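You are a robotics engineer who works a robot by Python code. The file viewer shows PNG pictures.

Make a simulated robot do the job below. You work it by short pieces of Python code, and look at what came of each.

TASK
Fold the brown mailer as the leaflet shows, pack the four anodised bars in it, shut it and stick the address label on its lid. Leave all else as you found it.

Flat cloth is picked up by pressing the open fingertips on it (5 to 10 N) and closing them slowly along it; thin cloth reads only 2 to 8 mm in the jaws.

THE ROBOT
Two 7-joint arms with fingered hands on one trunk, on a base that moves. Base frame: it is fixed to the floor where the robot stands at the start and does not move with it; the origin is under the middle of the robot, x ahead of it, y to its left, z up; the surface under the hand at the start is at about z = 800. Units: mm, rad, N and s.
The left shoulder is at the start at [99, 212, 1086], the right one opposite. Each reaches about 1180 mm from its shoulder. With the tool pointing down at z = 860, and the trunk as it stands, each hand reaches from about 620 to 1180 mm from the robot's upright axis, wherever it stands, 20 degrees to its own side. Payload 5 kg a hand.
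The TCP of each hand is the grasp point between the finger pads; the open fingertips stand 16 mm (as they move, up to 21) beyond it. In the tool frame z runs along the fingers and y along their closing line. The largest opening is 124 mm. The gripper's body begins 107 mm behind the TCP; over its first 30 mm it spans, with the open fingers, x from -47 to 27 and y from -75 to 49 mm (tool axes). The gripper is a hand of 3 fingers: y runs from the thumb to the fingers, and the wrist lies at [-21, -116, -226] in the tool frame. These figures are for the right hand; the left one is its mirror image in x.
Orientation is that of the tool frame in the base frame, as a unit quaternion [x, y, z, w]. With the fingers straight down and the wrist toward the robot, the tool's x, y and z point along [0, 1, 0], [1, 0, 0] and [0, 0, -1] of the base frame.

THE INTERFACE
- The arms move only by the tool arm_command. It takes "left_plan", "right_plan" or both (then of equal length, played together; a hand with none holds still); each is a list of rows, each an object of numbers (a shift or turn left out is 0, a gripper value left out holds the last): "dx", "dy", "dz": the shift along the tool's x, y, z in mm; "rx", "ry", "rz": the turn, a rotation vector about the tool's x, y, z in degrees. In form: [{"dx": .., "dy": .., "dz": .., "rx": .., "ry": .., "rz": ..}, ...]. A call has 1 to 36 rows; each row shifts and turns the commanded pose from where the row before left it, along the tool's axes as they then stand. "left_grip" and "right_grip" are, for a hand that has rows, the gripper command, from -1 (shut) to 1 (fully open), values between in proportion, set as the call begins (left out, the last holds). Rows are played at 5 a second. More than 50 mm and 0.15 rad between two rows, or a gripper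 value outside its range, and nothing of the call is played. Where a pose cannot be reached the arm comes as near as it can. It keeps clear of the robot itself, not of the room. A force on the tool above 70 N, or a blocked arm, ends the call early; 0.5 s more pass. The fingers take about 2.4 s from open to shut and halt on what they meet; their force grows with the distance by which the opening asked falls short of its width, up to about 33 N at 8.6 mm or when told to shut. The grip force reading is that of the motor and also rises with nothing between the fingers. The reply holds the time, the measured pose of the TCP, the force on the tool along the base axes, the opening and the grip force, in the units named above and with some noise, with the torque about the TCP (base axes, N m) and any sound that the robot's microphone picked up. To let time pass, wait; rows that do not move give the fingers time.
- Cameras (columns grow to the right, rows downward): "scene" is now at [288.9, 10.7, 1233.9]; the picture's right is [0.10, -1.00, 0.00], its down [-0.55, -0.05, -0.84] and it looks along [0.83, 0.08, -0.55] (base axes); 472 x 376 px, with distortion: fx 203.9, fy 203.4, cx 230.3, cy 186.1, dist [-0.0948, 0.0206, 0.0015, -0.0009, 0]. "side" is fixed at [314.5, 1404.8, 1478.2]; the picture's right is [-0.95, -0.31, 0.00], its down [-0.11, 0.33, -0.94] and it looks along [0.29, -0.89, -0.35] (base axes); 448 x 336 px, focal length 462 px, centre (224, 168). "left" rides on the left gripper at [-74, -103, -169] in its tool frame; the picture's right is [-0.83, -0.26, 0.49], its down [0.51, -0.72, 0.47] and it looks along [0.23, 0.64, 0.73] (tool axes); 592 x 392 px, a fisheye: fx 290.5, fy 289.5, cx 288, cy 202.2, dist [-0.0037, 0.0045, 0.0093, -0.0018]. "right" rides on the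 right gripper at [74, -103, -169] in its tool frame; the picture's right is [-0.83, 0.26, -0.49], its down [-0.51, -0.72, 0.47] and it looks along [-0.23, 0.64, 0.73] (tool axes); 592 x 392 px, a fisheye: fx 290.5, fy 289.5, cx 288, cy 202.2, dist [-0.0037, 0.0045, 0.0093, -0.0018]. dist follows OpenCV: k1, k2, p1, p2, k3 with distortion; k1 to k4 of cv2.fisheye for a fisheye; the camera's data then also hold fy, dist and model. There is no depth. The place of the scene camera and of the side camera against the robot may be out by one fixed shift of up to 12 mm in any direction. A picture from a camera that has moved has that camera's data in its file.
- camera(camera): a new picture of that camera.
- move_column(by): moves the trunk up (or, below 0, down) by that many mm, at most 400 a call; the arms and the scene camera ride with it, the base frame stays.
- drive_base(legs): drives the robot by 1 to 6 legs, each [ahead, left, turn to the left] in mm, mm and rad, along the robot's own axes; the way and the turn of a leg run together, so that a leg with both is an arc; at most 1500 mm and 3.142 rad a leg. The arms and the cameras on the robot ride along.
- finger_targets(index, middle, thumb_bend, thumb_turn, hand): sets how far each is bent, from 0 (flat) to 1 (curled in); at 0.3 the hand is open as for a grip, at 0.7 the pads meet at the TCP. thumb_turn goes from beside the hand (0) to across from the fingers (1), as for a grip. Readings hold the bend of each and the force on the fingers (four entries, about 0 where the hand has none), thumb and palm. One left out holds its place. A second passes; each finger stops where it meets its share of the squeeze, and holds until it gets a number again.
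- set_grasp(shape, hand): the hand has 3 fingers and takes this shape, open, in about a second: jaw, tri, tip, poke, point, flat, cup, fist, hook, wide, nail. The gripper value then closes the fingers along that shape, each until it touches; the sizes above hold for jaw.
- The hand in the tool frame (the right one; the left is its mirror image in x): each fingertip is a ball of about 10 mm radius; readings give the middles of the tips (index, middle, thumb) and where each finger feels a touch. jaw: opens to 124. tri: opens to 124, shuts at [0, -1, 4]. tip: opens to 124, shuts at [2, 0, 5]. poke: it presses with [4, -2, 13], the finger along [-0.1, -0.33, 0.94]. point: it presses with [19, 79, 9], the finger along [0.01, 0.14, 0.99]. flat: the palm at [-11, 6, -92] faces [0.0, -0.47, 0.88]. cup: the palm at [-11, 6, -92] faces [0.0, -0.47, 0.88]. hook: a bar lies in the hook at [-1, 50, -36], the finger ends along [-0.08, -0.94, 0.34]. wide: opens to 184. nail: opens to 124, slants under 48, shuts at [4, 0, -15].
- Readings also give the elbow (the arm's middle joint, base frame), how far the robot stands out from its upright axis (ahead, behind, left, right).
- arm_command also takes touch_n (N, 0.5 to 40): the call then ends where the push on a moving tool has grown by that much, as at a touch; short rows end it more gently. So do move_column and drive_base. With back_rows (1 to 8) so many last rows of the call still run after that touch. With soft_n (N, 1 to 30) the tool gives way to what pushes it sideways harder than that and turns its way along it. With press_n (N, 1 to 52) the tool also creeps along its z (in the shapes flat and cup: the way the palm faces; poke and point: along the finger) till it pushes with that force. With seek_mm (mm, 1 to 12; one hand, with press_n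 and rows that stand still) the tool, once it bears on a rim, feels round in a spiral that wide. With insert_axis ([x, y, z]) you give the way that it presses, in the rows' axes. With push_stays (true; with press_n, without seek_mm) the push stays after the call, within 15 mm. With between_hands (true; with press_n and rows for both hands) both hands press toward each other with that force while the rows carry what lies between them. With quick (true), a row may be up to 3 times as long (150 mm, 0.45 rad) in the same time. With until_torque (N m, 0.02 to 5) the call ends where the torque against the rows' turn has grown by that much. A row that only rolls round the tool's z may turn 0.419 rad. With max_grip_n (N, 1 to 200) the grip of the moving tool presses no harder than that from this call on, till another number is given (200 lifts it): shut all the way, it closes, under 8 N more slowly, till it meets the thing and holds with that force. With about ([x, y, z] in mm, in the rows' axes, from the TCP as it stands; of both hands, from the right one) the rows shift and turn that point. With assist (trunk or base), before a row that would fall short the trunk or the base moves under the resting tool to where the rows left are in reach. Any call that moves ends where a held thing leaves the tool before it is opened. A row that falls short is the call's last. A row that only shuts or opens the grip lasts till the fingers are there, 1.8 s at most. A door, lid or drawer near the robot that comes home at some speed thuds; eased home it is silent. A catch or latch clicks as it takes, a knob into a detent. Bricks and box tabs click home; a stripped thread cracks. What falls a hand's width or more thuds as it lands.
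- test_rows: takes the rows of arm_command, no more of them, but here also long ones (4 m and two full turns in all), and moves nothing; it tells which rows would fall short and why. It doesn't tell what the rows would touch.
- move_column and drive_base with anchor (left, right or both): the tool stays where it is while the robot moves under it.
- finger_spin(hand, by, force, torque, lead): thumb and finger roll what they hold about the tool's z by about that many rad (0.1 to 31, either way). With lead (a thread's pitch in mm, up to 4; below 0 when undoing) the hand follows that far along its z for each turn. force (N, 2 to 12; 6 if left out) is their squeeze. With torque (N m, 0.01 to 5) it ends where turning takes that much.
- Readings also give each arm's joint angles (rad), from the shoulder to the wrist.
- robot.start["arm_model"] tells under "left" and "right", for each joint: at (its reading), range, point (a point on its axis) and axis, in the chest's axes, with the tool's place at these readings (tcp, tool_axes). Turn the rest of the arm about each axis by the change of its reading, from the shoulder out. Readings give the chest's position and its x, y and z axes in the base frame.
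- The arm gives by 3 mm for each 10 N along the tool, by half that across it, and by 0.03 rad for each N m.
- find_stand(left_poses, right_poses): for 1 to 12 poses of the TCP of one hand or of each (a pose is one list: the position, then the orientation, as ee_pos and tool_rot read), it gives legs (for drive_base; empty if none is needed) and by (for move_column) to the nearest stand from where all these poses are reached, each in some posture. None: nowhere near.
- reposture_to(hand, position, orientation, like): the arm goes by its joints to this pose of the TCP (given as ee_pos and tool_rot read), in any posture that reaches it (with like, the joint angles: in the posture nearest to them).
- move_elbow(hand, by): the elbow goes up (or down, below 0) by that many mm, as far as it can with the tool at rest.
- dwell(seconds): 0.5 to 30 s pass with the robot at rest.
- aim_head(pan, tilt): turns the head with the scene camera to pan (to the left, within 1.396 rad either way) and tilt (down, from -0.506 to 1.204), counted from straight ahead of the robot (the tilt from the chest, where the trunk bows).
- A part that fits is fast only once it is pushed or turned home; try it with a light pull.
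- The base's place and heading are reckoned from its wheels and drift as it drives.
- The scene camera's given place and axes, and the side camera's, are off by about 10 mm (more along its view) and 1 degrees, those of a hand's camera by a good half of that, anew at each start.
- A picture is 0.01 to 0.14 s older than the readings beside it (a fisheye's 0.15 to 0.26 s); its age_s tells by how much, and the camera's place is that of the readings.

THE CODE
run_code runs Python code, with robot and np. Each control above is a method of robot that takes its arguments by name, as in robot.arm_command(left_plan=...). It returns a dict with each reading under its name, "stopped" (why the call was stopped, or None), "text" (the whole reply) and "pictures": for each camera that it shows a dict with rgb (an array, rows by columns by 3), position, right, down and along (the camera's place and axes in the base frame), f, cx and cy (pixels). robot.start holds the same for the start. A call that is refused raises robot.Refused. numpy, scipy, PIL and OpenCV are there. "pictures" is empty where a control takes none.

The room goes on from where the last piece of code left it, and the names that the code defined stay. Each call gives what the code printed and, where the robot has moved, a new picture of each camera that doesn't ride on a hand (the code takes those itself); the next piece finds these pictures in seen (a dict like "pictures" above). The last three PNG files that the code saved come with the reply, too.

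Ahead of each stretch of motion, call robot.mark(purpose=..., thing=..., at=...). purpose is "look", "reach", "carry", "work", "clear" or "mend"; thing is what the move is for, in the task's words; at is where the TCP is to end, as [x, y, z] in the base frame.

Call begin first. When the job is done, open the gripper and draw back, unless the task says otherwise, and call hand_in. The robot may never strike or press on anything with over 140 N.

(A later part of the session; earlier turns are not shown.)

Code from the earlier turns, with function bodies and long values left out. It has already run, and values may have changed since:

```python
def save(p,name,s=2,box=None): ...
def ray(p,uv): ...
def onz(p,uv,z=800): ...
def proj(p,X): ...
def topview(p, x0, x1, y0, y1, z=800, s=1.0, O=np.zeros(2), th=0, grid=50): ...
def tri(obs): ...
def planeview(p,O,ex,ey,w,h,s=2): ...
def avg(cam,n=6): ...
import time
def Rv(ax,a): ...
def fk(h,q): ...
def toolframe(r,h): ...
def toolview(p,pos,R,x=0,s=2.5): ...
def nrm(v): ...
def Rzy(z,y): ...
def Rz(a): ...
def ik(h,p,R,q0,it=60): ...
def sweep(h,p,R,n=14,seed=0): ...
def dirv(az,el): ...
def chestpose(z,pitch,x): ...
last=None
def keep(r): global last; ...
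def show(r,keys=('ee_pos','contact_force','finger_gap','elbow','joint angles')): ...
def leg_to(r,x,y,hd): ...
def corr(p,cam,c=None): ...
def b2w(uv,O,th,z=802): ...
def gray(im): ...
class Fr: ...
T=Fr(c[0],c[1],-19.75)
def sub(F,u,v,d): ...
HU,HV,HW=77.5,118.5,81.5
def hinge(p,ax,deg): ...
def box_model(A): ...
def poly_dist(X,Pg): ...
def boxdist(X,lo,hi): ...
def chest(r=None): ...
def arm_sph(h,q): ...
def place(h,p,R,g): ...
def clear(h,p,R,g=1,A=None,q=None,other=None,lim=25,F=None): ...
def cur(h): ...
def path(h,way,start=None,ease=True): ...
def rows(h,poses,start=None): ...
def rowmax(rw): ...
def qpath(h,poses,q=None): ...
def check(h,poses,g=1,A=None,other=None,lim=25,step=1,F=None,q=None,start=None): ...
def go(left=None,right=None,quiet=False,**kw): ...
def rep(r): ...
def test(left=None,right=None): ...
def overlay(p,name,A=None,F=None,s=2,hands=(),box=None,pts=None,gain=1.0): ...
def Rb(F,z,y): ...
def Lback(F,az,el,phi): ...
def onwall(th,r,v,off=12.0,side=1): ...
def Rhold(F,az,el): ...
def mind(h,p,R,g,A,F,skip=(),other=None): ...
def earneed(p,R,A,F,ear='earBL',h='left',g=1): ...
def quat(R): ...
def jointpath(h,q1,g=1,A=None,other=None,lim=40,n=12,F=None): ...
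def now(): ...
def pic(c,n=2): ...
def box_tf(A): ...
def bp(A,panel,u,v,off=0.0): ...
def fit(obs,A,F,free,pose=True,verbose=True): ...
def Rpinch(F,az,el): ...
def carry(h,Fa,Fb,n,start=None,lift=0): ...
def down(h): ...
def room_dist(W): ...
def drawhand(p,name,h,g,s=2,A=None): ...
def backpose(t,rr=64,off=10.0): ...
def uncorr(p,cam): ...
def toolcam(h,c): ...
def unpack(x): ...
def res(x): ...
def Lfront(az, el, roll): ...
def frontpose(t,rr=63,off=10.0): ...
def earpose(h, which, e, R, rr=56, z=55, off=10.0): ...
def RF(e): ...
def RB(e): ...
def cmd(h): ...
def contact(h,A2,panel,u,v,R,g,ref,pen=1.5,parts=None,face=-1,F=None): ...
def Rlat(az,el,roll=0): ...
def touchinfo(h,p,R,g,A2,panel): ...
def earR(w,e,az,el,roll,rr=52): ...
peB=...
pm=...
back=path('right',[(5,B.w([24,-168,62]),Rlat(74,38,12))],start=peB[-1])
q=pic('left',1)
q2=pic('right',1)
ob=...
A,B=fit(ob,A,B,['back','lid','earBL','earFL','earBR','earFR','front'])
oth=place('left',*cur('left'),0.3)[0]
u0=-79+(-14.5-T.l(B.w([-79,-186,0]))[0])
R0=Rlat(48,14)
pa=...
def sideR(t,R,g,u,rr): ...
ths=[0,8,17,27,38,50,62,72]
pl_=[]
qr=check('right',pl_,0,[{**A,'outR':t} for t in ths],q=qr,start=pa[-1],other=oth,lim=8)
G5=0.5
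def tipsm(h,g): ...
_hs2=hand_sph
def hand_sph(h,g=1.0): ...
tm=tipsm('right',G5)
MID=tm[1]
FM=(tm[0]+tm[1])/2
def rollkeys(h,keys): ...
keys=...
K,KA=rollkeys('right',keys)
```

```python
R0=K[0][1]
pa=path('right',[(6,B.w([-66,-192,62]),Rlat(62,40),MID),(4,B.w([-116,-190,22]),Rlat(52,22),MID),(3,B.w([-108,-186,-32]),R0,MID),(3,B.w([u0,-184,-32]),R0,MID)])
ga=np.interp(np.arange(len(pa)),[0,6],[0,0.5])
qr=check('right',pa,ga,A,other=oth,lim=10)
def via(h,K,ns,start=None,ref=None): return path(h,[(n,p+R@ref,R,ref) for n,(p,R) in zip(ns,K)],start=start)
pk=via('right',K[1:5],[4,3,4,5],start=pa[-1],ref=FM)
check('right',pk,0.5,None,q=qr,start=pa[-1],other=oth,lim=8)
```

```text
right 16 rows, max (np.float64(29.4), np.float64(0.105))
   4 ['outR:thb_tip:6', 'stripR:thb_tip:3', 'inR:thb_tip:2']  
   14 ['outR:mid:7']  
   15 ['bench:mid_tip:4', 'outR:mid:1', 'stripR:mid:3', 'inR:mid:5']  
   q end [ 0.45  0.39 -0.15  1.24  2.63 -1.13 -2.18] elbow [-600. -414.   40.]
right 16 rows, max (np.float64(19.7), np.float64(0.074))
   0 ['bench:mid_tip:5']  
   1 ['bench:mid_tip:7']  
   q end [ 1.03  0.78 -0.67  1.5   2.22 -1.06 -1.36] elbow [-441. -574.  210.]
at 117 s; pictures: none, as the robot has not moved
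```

```python
pa=path('right',[(6,B.w([-84,-190,78]),Rlat(62,42),MID),(5,B.w([-120,-190,20]),Rlat(52,22),MID),(3,B.w([-108,-186,-32]),R0,MID),(3,B.w([u0,-184,-32]),R0,MID)])
ga=np.interp(np.arange(len(pa)),[0,6],[0,0.5])
qr=check('right',pa,ga,A,other=oth,lim=10)
robot.mark(purpose='reach',thing='brown mailer (right side wall)',at=pa[-1][0].tolist())
r=go(None,pa,right_grip=0.0); print(r['right_fingertips'])
q=pic('left',1); q2=pic('right',1); overlay(q,'a.png',A,hands=['right']); overlay(q2,'b.png',A,hands=['right'])
```

```text
right 17 rows, max (np.float64(33.7), np.float64(0.09))
   15 ['outR:mid:7', 'stripR:mid:10']  
   16 ['bench:mid_tip:4', 'outR:mid:1', 'stripR:mid:3', 'inR:mid:5']  
   q end [ 0.45  0.39 -0.14  1.24  2.63 -1.13 -2.17] elbow [-600. -413.   40.]
t 120.8 stopped: None
  left tcp(B) [ 2.9 35.7 18.6] tips [[24, 20, 15], [33, 42, 14], [-23, 44, 16]] F [-1.8 -0.1 18.4] ff [2.8, 0.0, 0.0, 0.1, 16.8, 0.0] gap 34.8 q [1.18, 0.54, -1.02, 1.77, 0.51, -1.25, 0.75]
  right tcp(B) [ -94.6 -187.3  -71.9] tips [[-92, -170, -33], [-73, -187, -35], [-98, -192, -114]] F [ 0.8 -0.2  0.1] ff [0.1, 0.2, 0.0, 0.0, 0.0, 0.0] gap 62.2 q [0.45, 0.3, -0.0, 1.23, 2.46, -1.2, -2.09]
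  > left_still pressing with: 20
  > left_touch: [[-13.4, 25.4, 15.9], -, [-4.4, -31.5, 16.1]]
  > right_touch: [-, [-18.4, 68.5, -15.4], -]
  > right joints allow a turn about the tool's z of: [2.094, -1.396]
[[9.5, 41.2, 5.4], [-15.3, 39.6, 5.4], [0.0, -41.9, 4.6]]
at 121 s; pictures: scene, side, a.png, b.png
```

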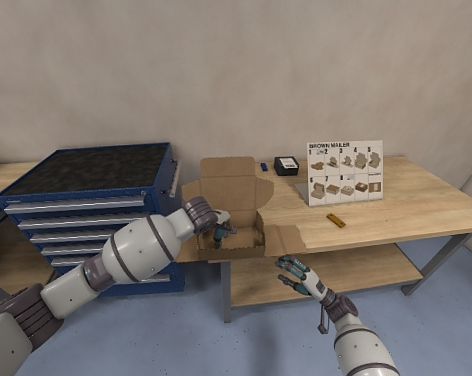

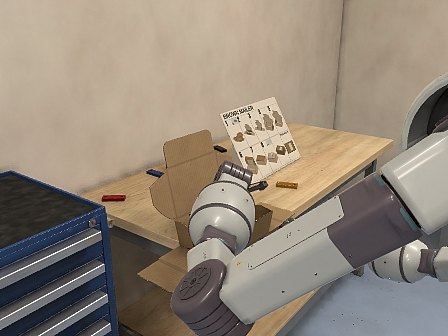

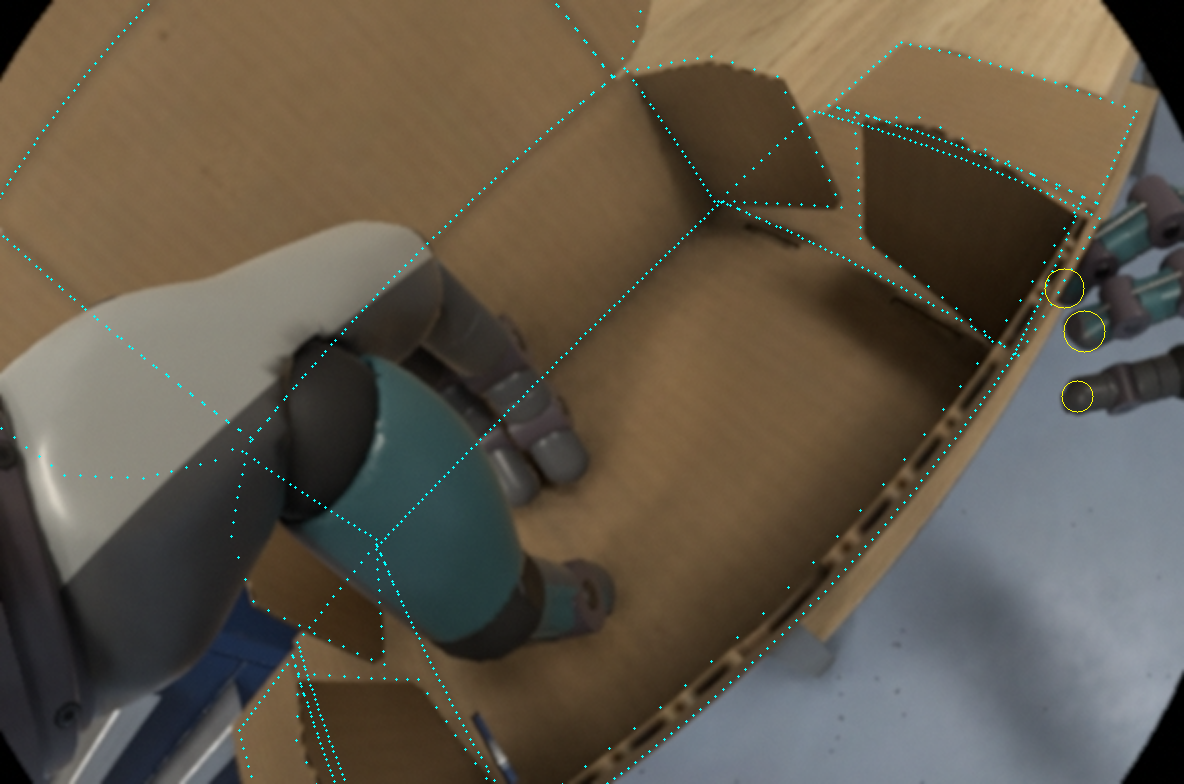

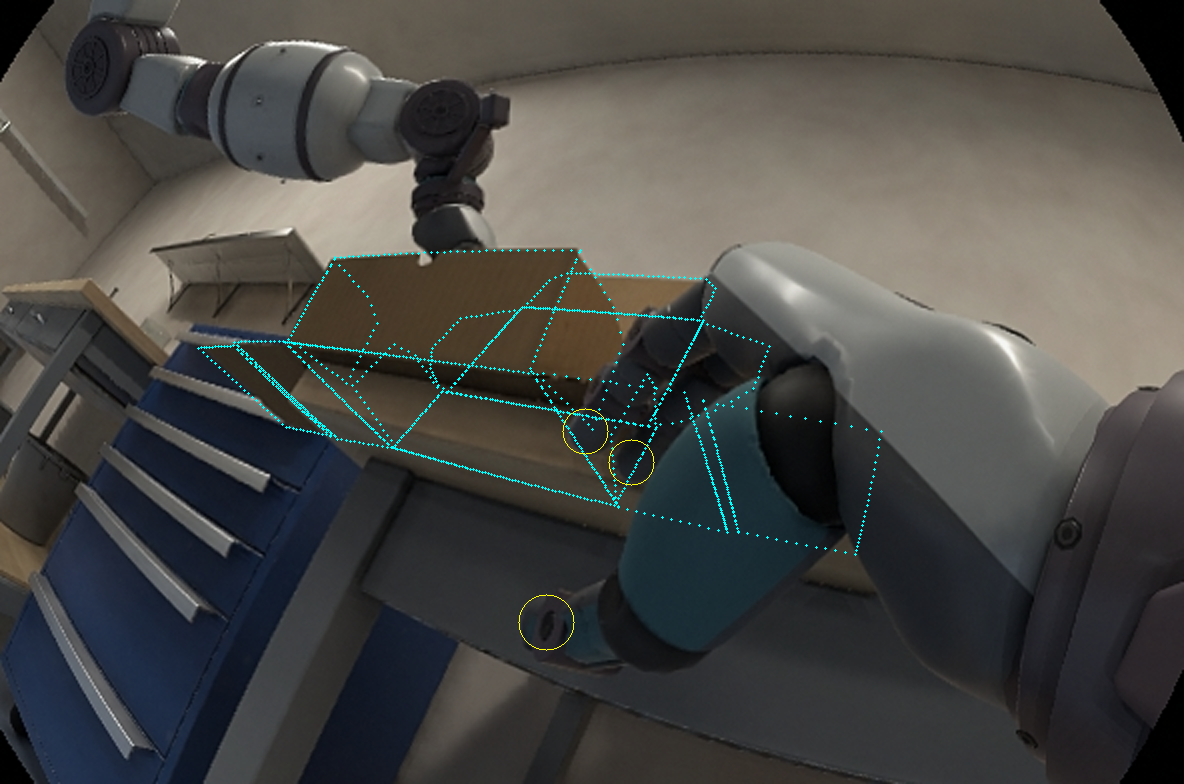

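```python
pk=via('right',K[1:5],[5,3,4,6],ref=FM)
robot.mark(purpose='work',thing='brown mailer (raise the right side wall)',at=pk[-1][0].tolist())
r=go(None,pk)
A.update({'outR':88,'inR':22,'earFR':90,'earBR':90})
q=pic('left',1); q2=pic('right',1); overlay(q,'a.png',A,hands=['right']); overlay(q2,'b.png',A,hands=['right'])
```

```text
t 124.8 stopped: None
  left tcp(B) [ 3.2 35.7 18.6] tips [[24, 20, 14], [33, 42, 14], [-23, 44, 16]] F [-1.8  1.1 19.2] ff [3.2, 0.1, 0.0, 0.1, 16.5, 0.0] gap 34.8 q [1.17, 0.54, -1.02, 1.77, 0.51, -1.25, 0.75]
  right tcp(B) [ -30.2 -149.9  122.3] tips [[-31, -115, 145], [-7, -120, 145], [-36, -178, 92]] F [-0.5 -0.9 -0.4] ff [1.1, 0.1, 0.0, 0.0, 0.1, 0.0] gap 62.3 q [0.96, 0.69, -0.5, 1.5, 2.08, -1.16, -1.29]
  > left_still pressing with: 20
  > left_touch: [[-13.0, 25.8, 15.8], -, [-4.8, -31.8, 17.0]]
  > right_touch: [[13.8, 42.3, 16.7], -, -]
  > right joints allow a turn about the tool's z of: [0.873, -2.094]
at 125 s; pictures: scene, side, a.png, b.png
```

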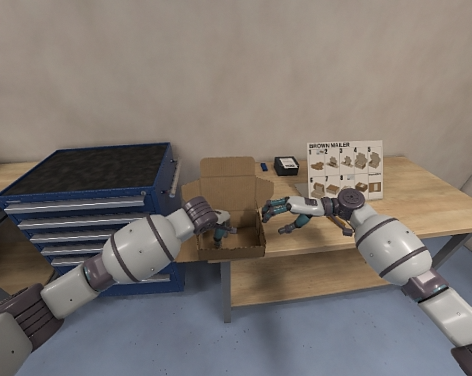

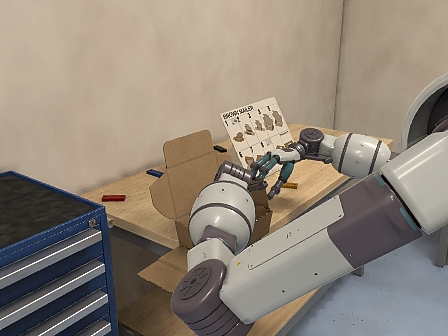

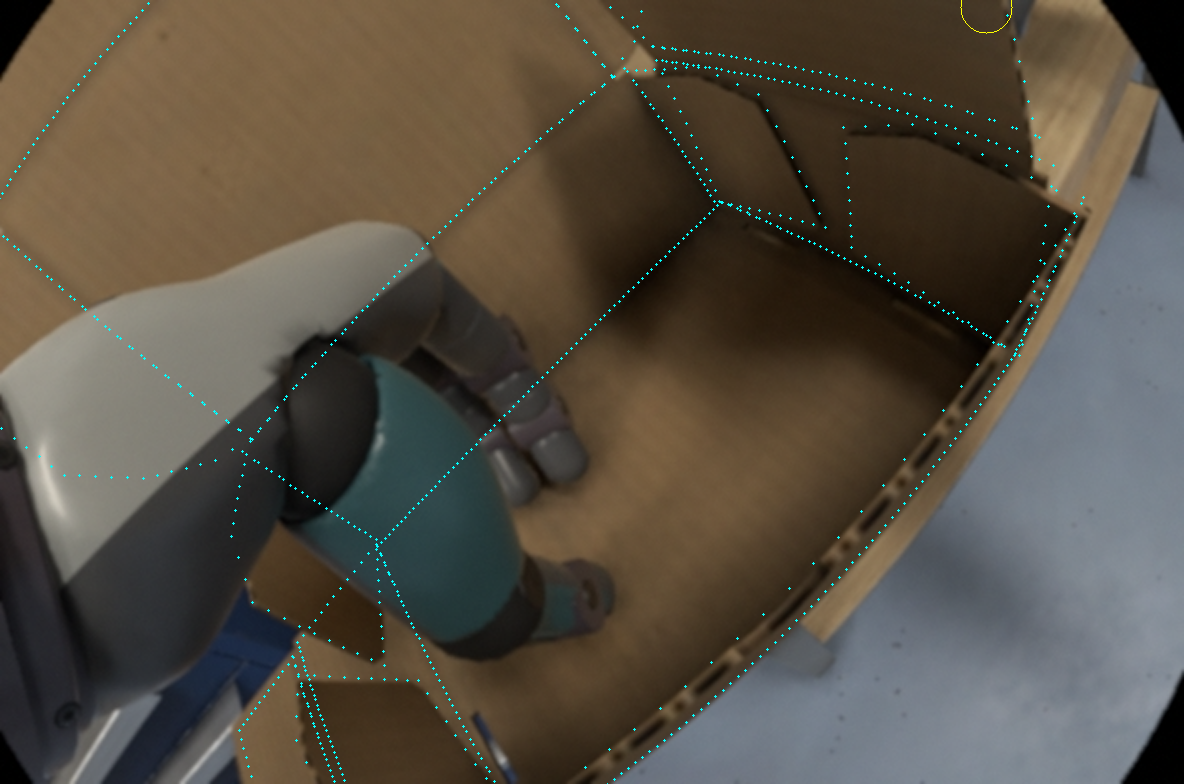

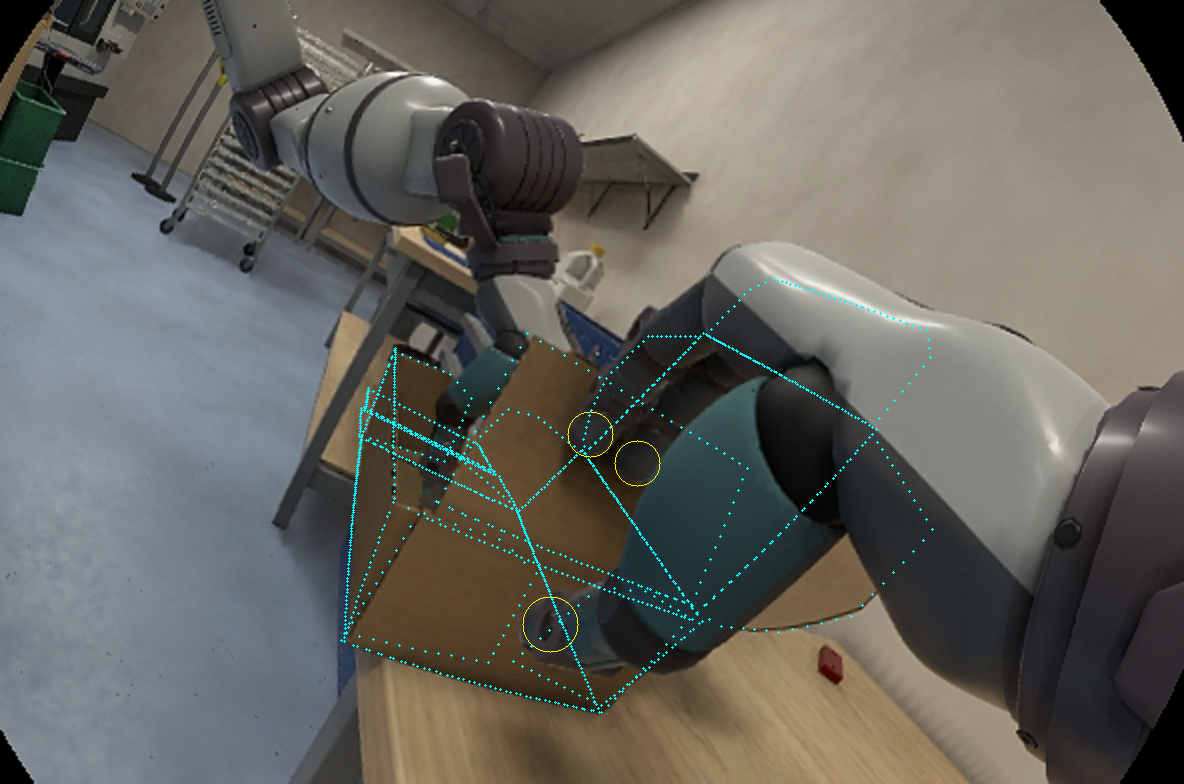

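```python
def span(h,Fvz,Tvz,u=0.0,az=90):
    "pose from the places (v,z) of the finger pair and the thumb; v as for the right side (negative); the thumb's place is kept"
    s=-1 if h=='left' else 1; F=np.array([0,s*Fvz[0],Fvz[1]]); Th=np.array([u,s*Tvz[0],Tvz[1]],float); F[0]=u
    d=np.linalg.norm(F-Th); y=nrm(F-Th); z=np.array([0,y[2]*s,-abs(y[1])]); R=Rb(B,z,y)
    R=Rz(np.radians(s*(az-90)))@R
    return B.w(Th)-R@np.array([s*-2.0,-d/2-0.5,4.6]),R,d-20.5
seq=[((-76,132),(-145,87)),((-56,99),(-132,66)),((-54,76),(-132,50))]
Ks=[span('right',*x) for x in seq]; print([round(k[2],1) for k in Ks])
pk=via('right',[k[:2] for k in Ks],[4,4,4],ref=FM)
ins=np.interp(np.arange(12),[-1,3,7,11],[22,52,90,112])
check('right',pk,0.5,[{**A,'outR':90,'inR':t} for t in ins],other=oth,lim=8,step=1); test(None,pk)
robot.mark(purpose='work',thing='brown mailer (roll the right side wall over the ears)',at=pk[-1][0].tolist())
r=go(None,pk)
A.update({'outR':90,'inR':112})
q=pic('left',1); q2=pic('right',1); overlay(q,'a.png',A,hands=['right']); overlay(q2,'b.png',A,hands=['right'])
```

```text
[np.float64(61.9), np.float64(62.4), np.float64(61.7)]
right 12 rows, max (np.float64(16.0), np.float64(0.08))
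   0 ['inR:idx_tip:6']  
   1 ['inR:idx_tip:2']  
   2 ['inR:idx_tip:-4']  
   3 ['inR:mid_tip:-6']  
   4 ['outR:thb_tip:6', 'stripR:thb_tip:8', 'inR:idx_tip:-5']  
   5 ['outR:thb_tip:2', 'stripR:thb_tip:6', 'inR:mid_tip:-6']  
   6 ['earFR:thb_tip:6', 'outR:thb_tip:-1', 'stripR:thb:7', 'inR:mid_tip:-6']  
   7 ['earFR:thb_tip:5', 'outR:thb_tip:-2', 'stripR:thb:8', 'inR:idx_tip:-4']  
   8 ['earFR:thb_tip:5', 'outR:thb_tip:-1', 'inR:mid_tip:-6']  
   9 ['earFR:thb_tip:4', 'outR:thb_tip:-1', 'inR:mid_tip:-7']  
   10 ['earFR:thb_tip:4', 'outR:thb_tip:-1', 'inR:mid_tip:-7']  
   11 ['earFR:thb_tip:4', 'earBR:thb_tip:8', 'outR:thb_tip:-1', 'inR:idx_tip:-3']  
   q end [ 1.21  0.58 -0.78  1.35  1.79 -1.31 -1.23] elbow [-347. -502.  215.]
test: every row is in reach
right fingertips at the last pose, as now bent (base frame): [[659.0, 179.0, 876.0], [683.0, 171.0, 876.0], [639.0, 103.0, 851.0]]
t 127.8 stopped: None
  left tcp(B) [ 3.  35.7 18.6] tips [[25, 20, 15], [33, 42, 14], [-23, 44, 16]] F [-2.1 -0.5 19.9] ff [3.2, 0.1, 0.0, 0.0, 16.1, 0.0] gap 34.8 q [1.17, 0.54, -1.02, 1.76, 0.5, -1.25, 0.75]
  right tcp(B) [ -2.1 -93.3  65.8] tips [[-11, -53, 74], [14, -52, 74], [-2, -132, 48]] F [-1.  -0.9  3.1] ff [0.2, 2.9, 0.0, 0.0, 0.1, 0.0] gap 62.2 q [1.2, 0.58, -0.78, 1.36, 1.79, -1.31, -1.23]
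  > left_still pressing with: 20
  > left_touch: [[-12.9, 25.6, 16.0], -, [-5.6, -32.6, 16.0]]
  > right_touch: [-, [-15.1, 40.2, 15.3], -]
  > right joints allow a turn about the tool's z of: [3.84, -2.094]
at 128 s; pictures: scene, side, a.png, b.png
```

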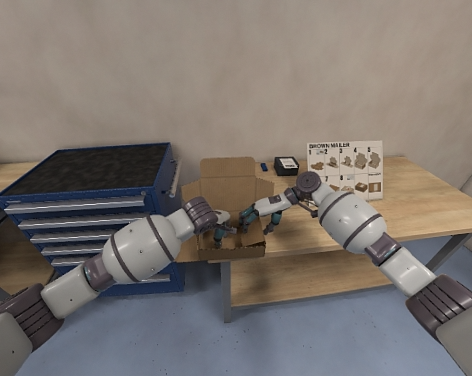

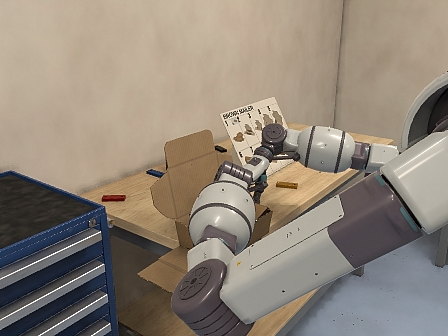

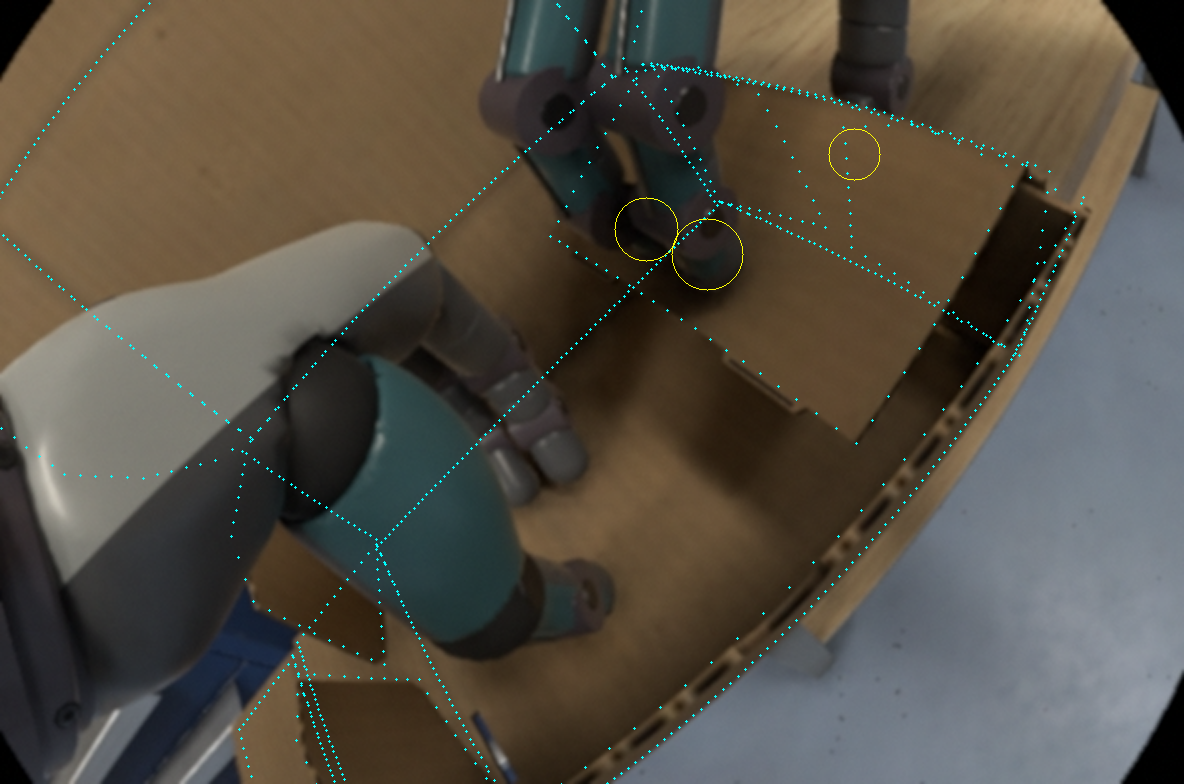

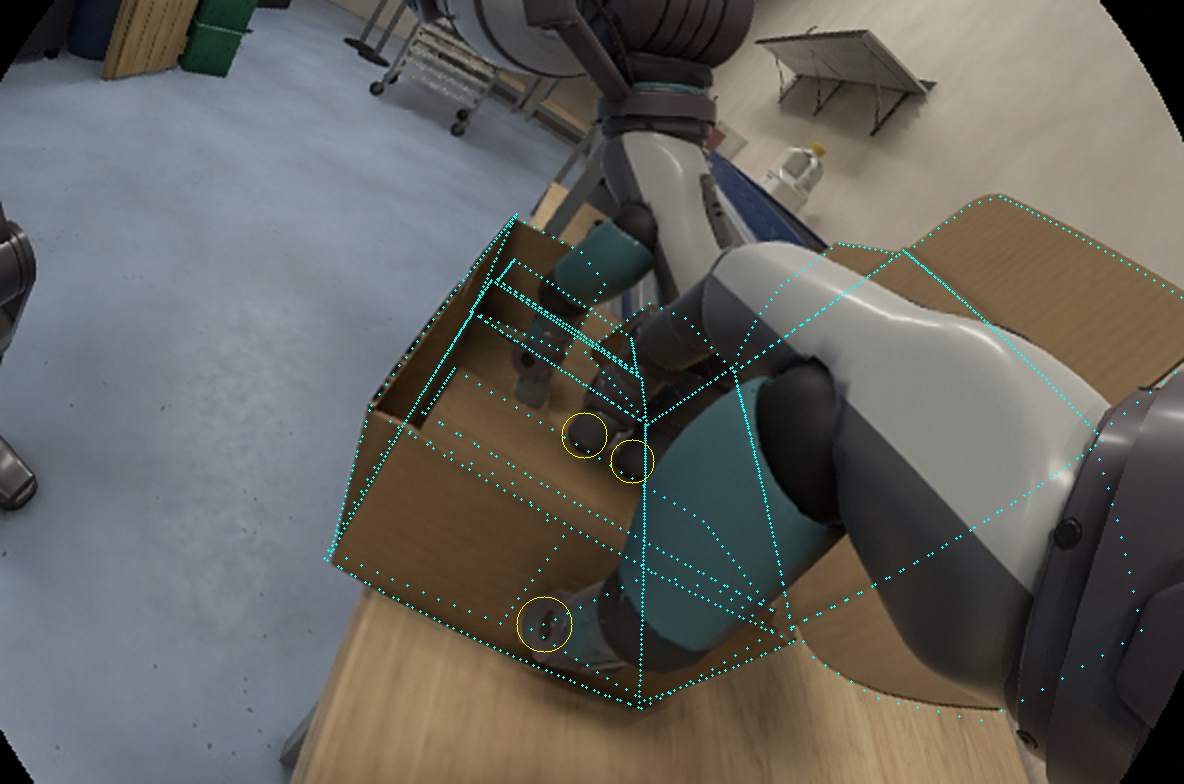

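```python
seq=[((-71,66),(-132,50)),((-68,52),(-131,44)),((-69,40),(-131.5,36))]
Ks=[span('right',*x) for x in seq]; print([round(k[2],1) for k in Ks])
pk=via('right',[k[:2] for k in Ks],[2,2,3],ref=np.zeros(3))
r=go(None,pk,right_grip=42/62-1)
A.update({'outR':90,'inR':148})
q=pic('left',1); q2=pic('right',1); overlay(q,'a.png',A,hands=['right']); overlay(q2,'b.png',A,hands=['right'])
```

```text
[np.float64(42.6), np.float64(43.0), np.float64(42.1)]
t 129.5 stopped: None
  left tcp(B) [ 2.2 35.1 16.7] tips [[24, 19, 12], [33, 41, 12], [-21, 44, 14]] F [ 0.2  0.8 20.4] ff [3.6, 0.1, 0.0, 0.0, 16.3, 0.1] gap 34.1 q [1.17, 0.54, -1.02, 1.76, 0.5, -1.25, 0.75]
  right tcp(B) [ -3.3 -95.1  61.8] tips [[-13, -54, 62], [12, -51, 63], [-3, -128, 55]] F [ 0.7  2.3 32.3] ff [15.5, 13.8, 0.0, 0.1, 3.1, 0.0] gap 57.6 q [1.28, 0.58, -0.89, 1.39, 1.64, -1.33, -1.11]
  > left_still pressing with: 20
  > left_touch: [[-13.4, 26.8, 15.9], -, [-3.8, -29.4, 16.3]]
  > right_touch: [[13.1, 41.1, 14.2], [-16.3, 42.2, 14.8], [-0.4, -23.5, 4.1]]
  > right joints allow a turn about the tool's z of: [2.618, -2.094]
at 130 s; pictures: scene, side, a.png, b.png
```

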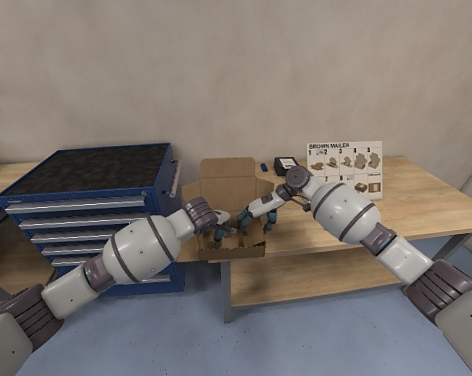

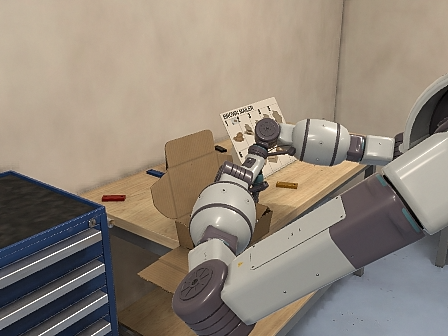

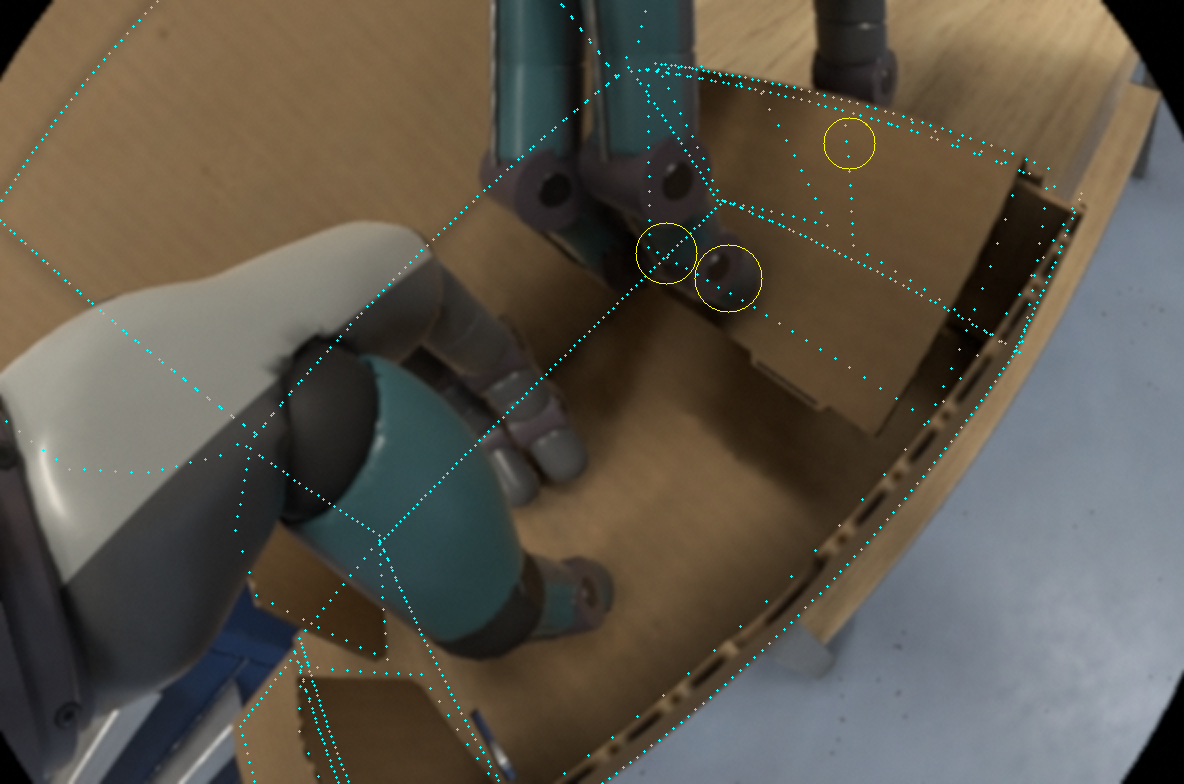

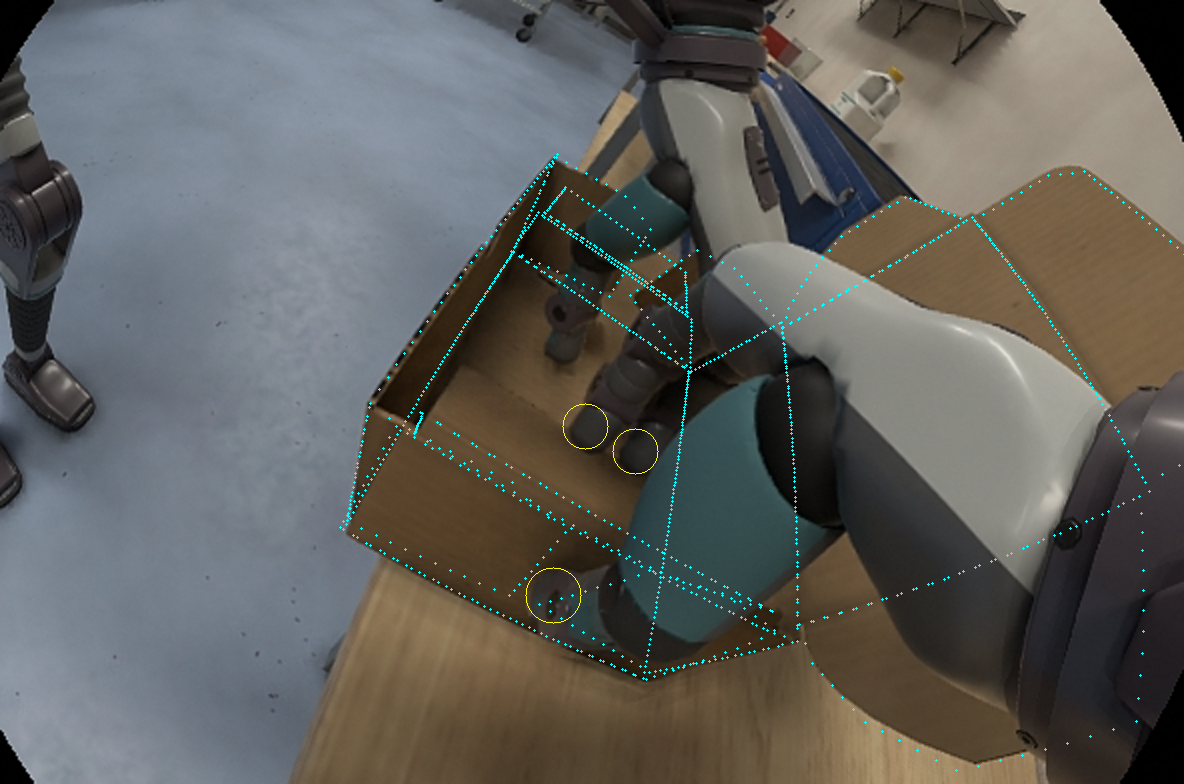

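```python
q=pic('left',4); q2=pic('right',4); sc=pic('scene',4); sd=pic('side',4)
overlay(q,'a.png',None,s=5,box=(290,0,560,240),gain=1.9); overlay(q2,'b.png',None,s=5,box=(160,150,440,370),gain=1.9); overlay(sc,'c.png',None,s=10,box=(180,170,310,275),gain=1.5)
```

```text
at 130 s; pictures: a.png, b.png, c.png
```

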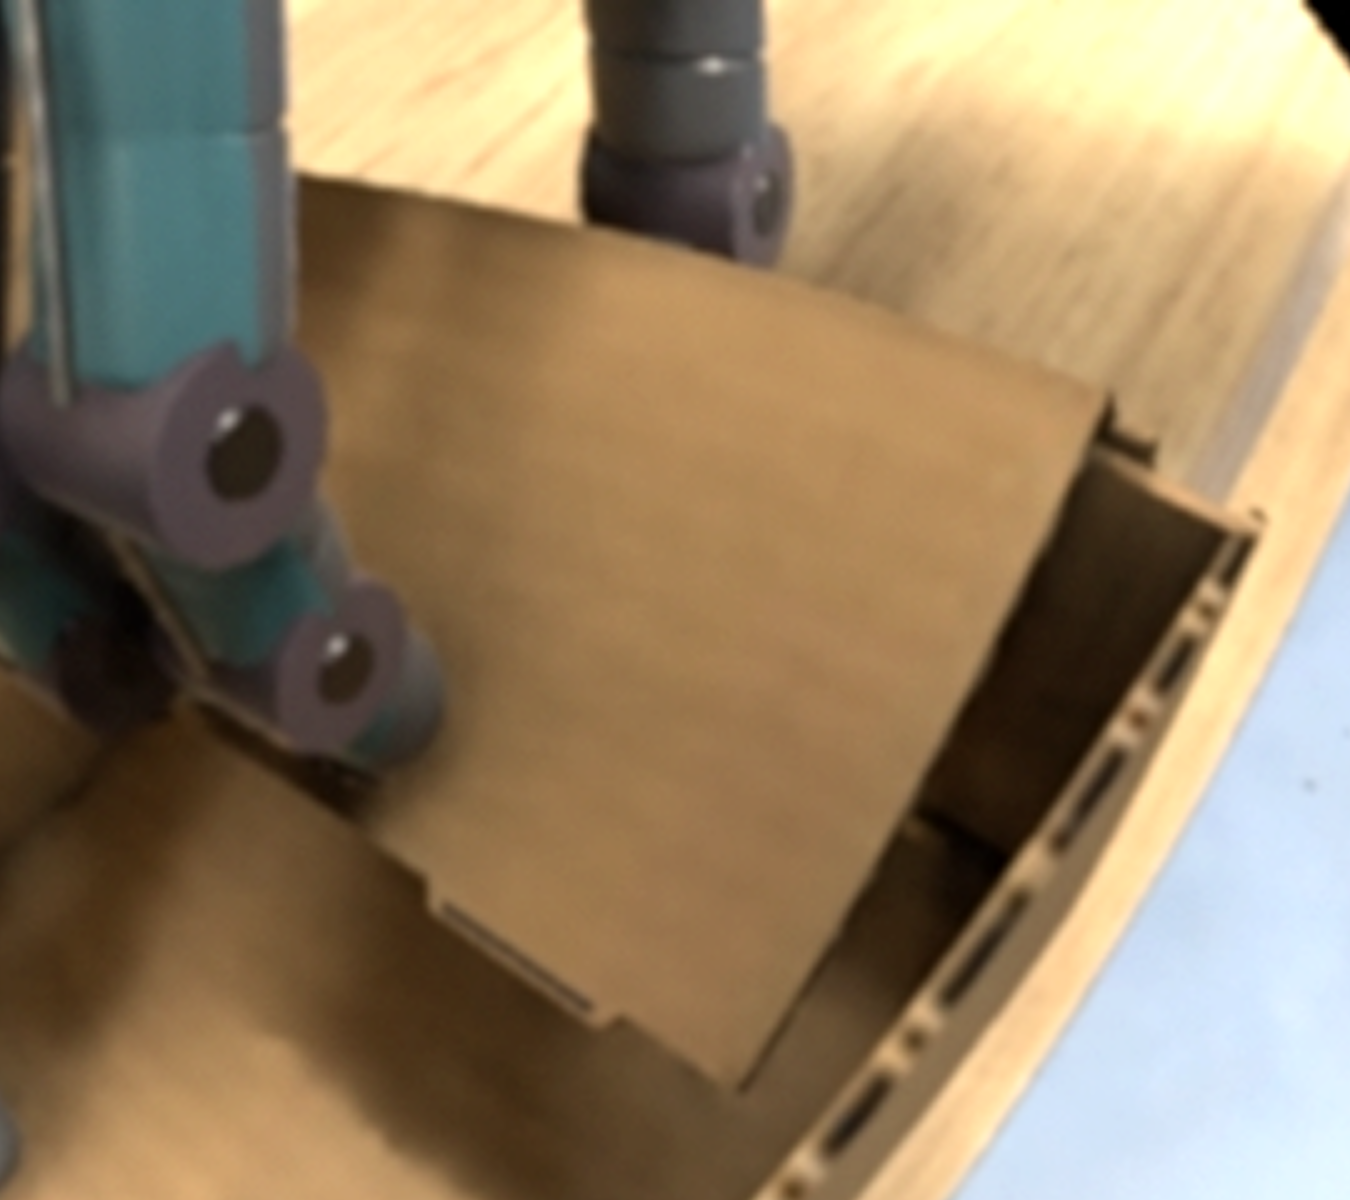

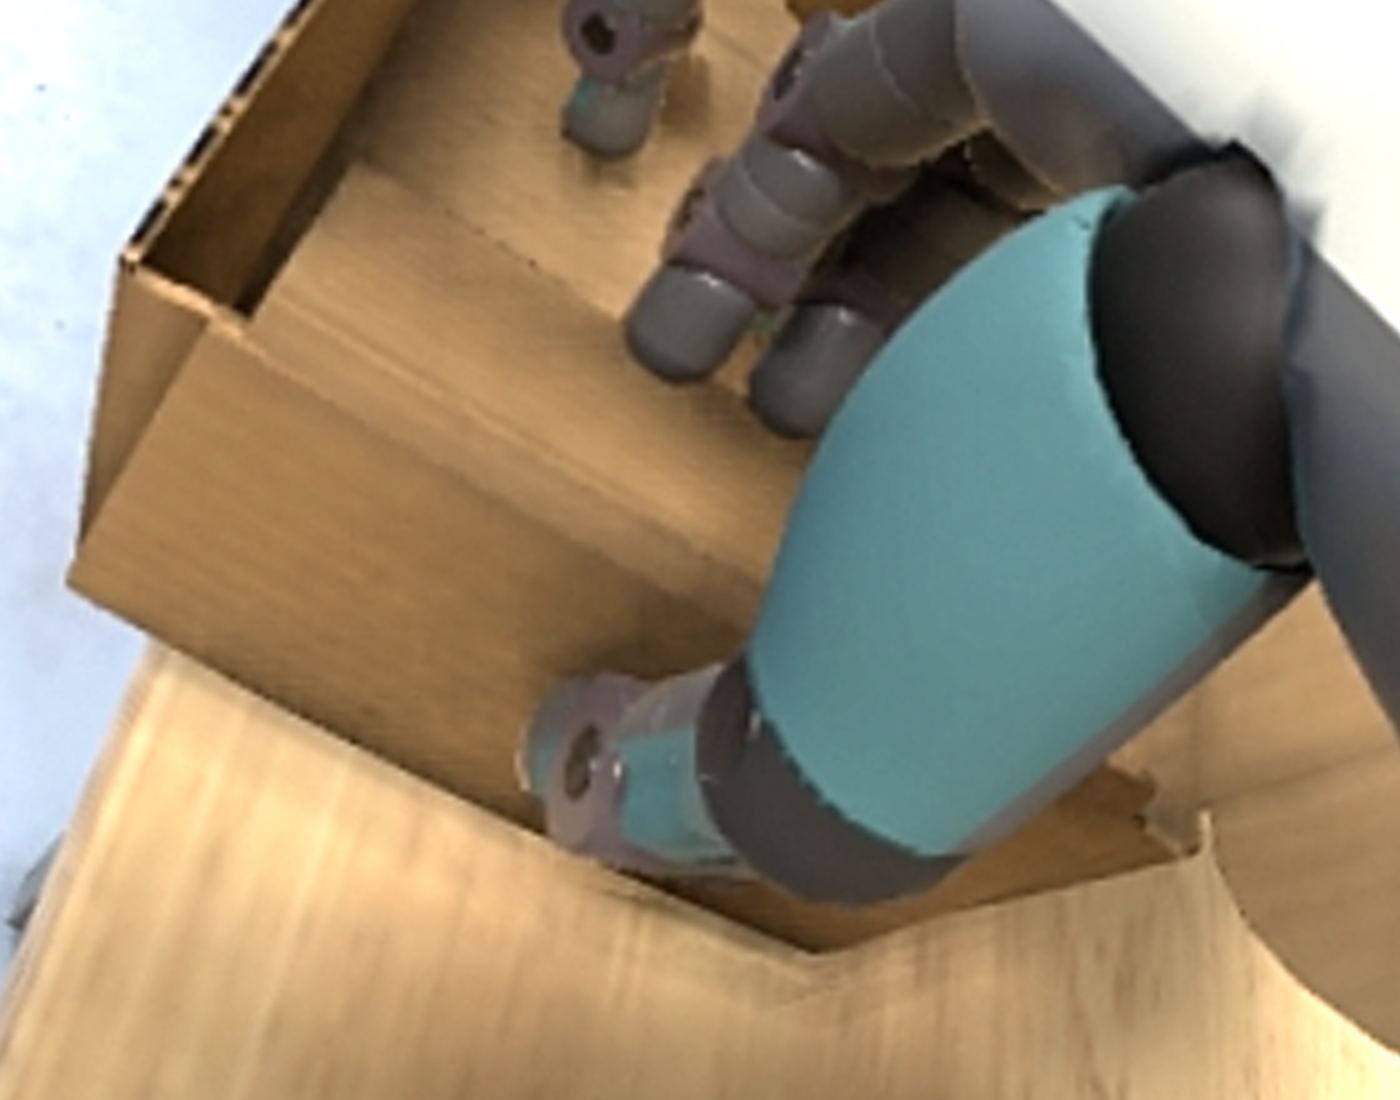

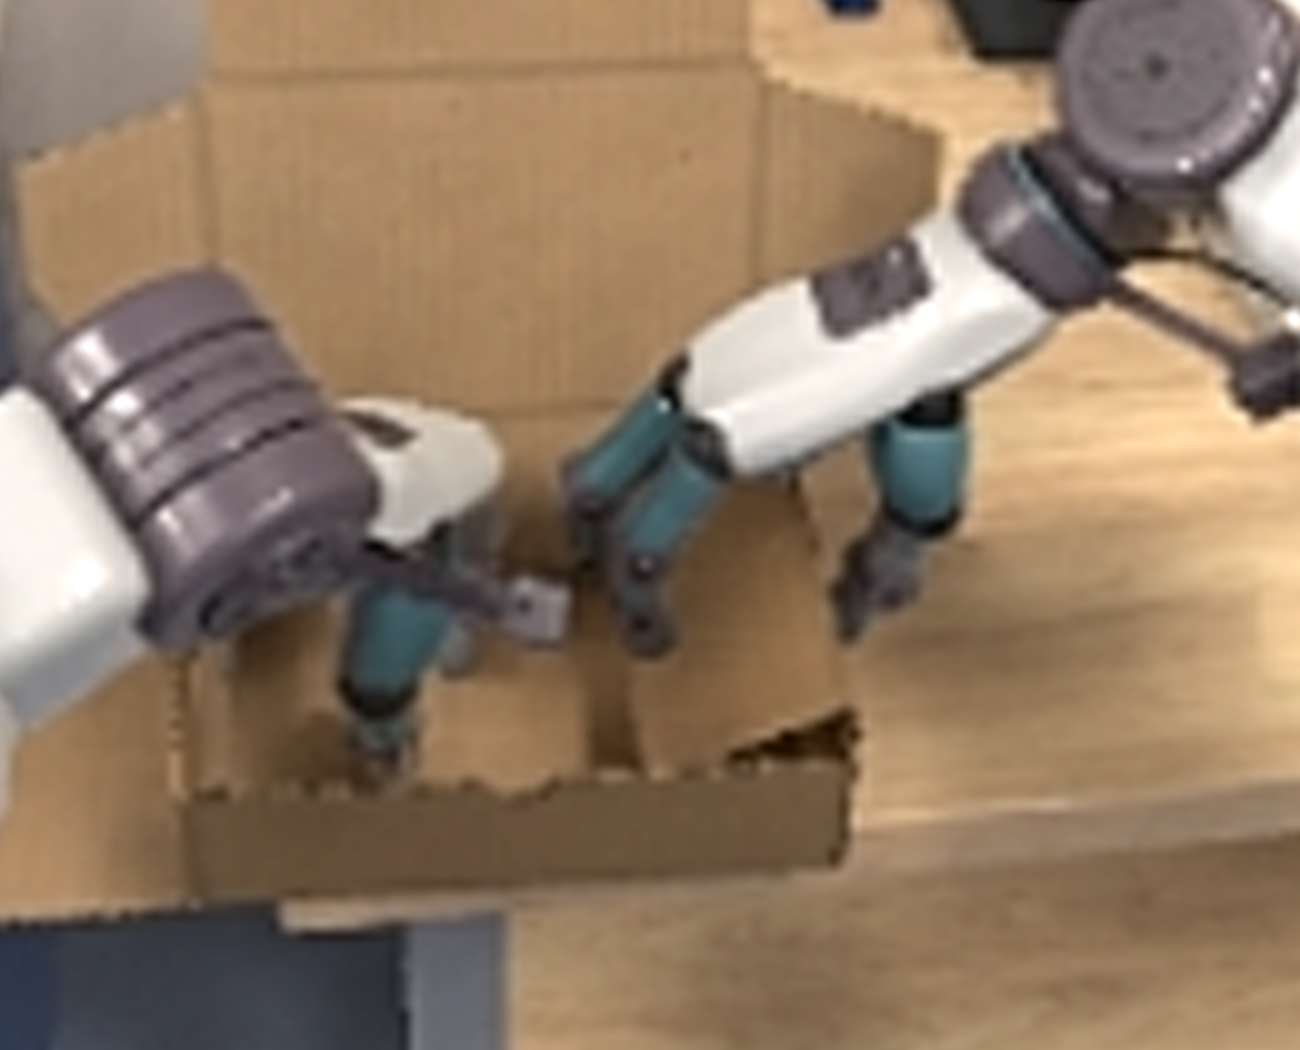

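```python
def go(left=None,right=None,quiet=False,sl=None,sr=None,**kw):
    a={}; n=max(len(left or []),len(right or []))
    for h,ps_,s in (('left',left,sl),('right',right,sr)):
        if ps_: a[h+'_plan']=rows(h,list(ps_)+[ps_[-1]]*(n-len(ps_)),s)
    r=keep(robot.arm_command(**a,**kw))
    if not quiet: rep(r)
    return r
cR_=pk[-1]
k=span('right',(-72,80),(-132,59)); print(k[2])
pr=path('right',[(5,k[0],k[1])],start=cR_)
robot.mark(purpose='mend',thing='brown mailer (right side wall, stuck on the ears)',at=k[0].tolist())
r=go(None,pr,sr=cR_); cR_=pr[-1]; print(np.round(B.l(k[0]),1))
A.update({'outR':90,'inR':110})
q=pic('left',2); q2=pic('right',2); overlay(q,'a.png',A,hands=['right']); overlay(q2,'b.png',A,hands=['right'])
```

```text
43.06886030125127
t 131.8 stopped: None
  left tcp(B) [ 4.2 35.4 17.7] tips [[25, 20, 14], [34, 42, 13], [-22, 44, 15]] F [-2.4  1.3 20.7] ff [3.3, 0.0, 0.0, 0.0, 17.1, 0.1] gap 34.8 q [1.17, 0.54, -1.02, 1.76, 0.51, -1.25, 0.75]
  right tcp(B) [  -2.5 -101.8   75.2] tips [[-11, -69, 82], [13, -66, 83], [-3, -127, 63]] F [ 0.1 -0.7  0.1] ff [0.5, 0.4, 0.0, 0.1, 2.6, 0.0] gap 47.7 q [1.21, 0.58, -0.77, 1.35, 1.82, -1.33, -1.24]
  > left_still pressing with: 20
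  > left_touch: [[-13.5, 26.4, 16.2], -, [-4.6, -32.2, 15.9]]
  > right_touch: [[9.3, 29.1, 11.0], [-22.4, 34.5, 16.4], [0.4, -20.0, 5.9]]
  > right joints allow a turn about the tool's z of: [3.84, -1.92]
[  -2. -103.   74.]
at 132 s; pictures: scene, side, a.png, b.png
```

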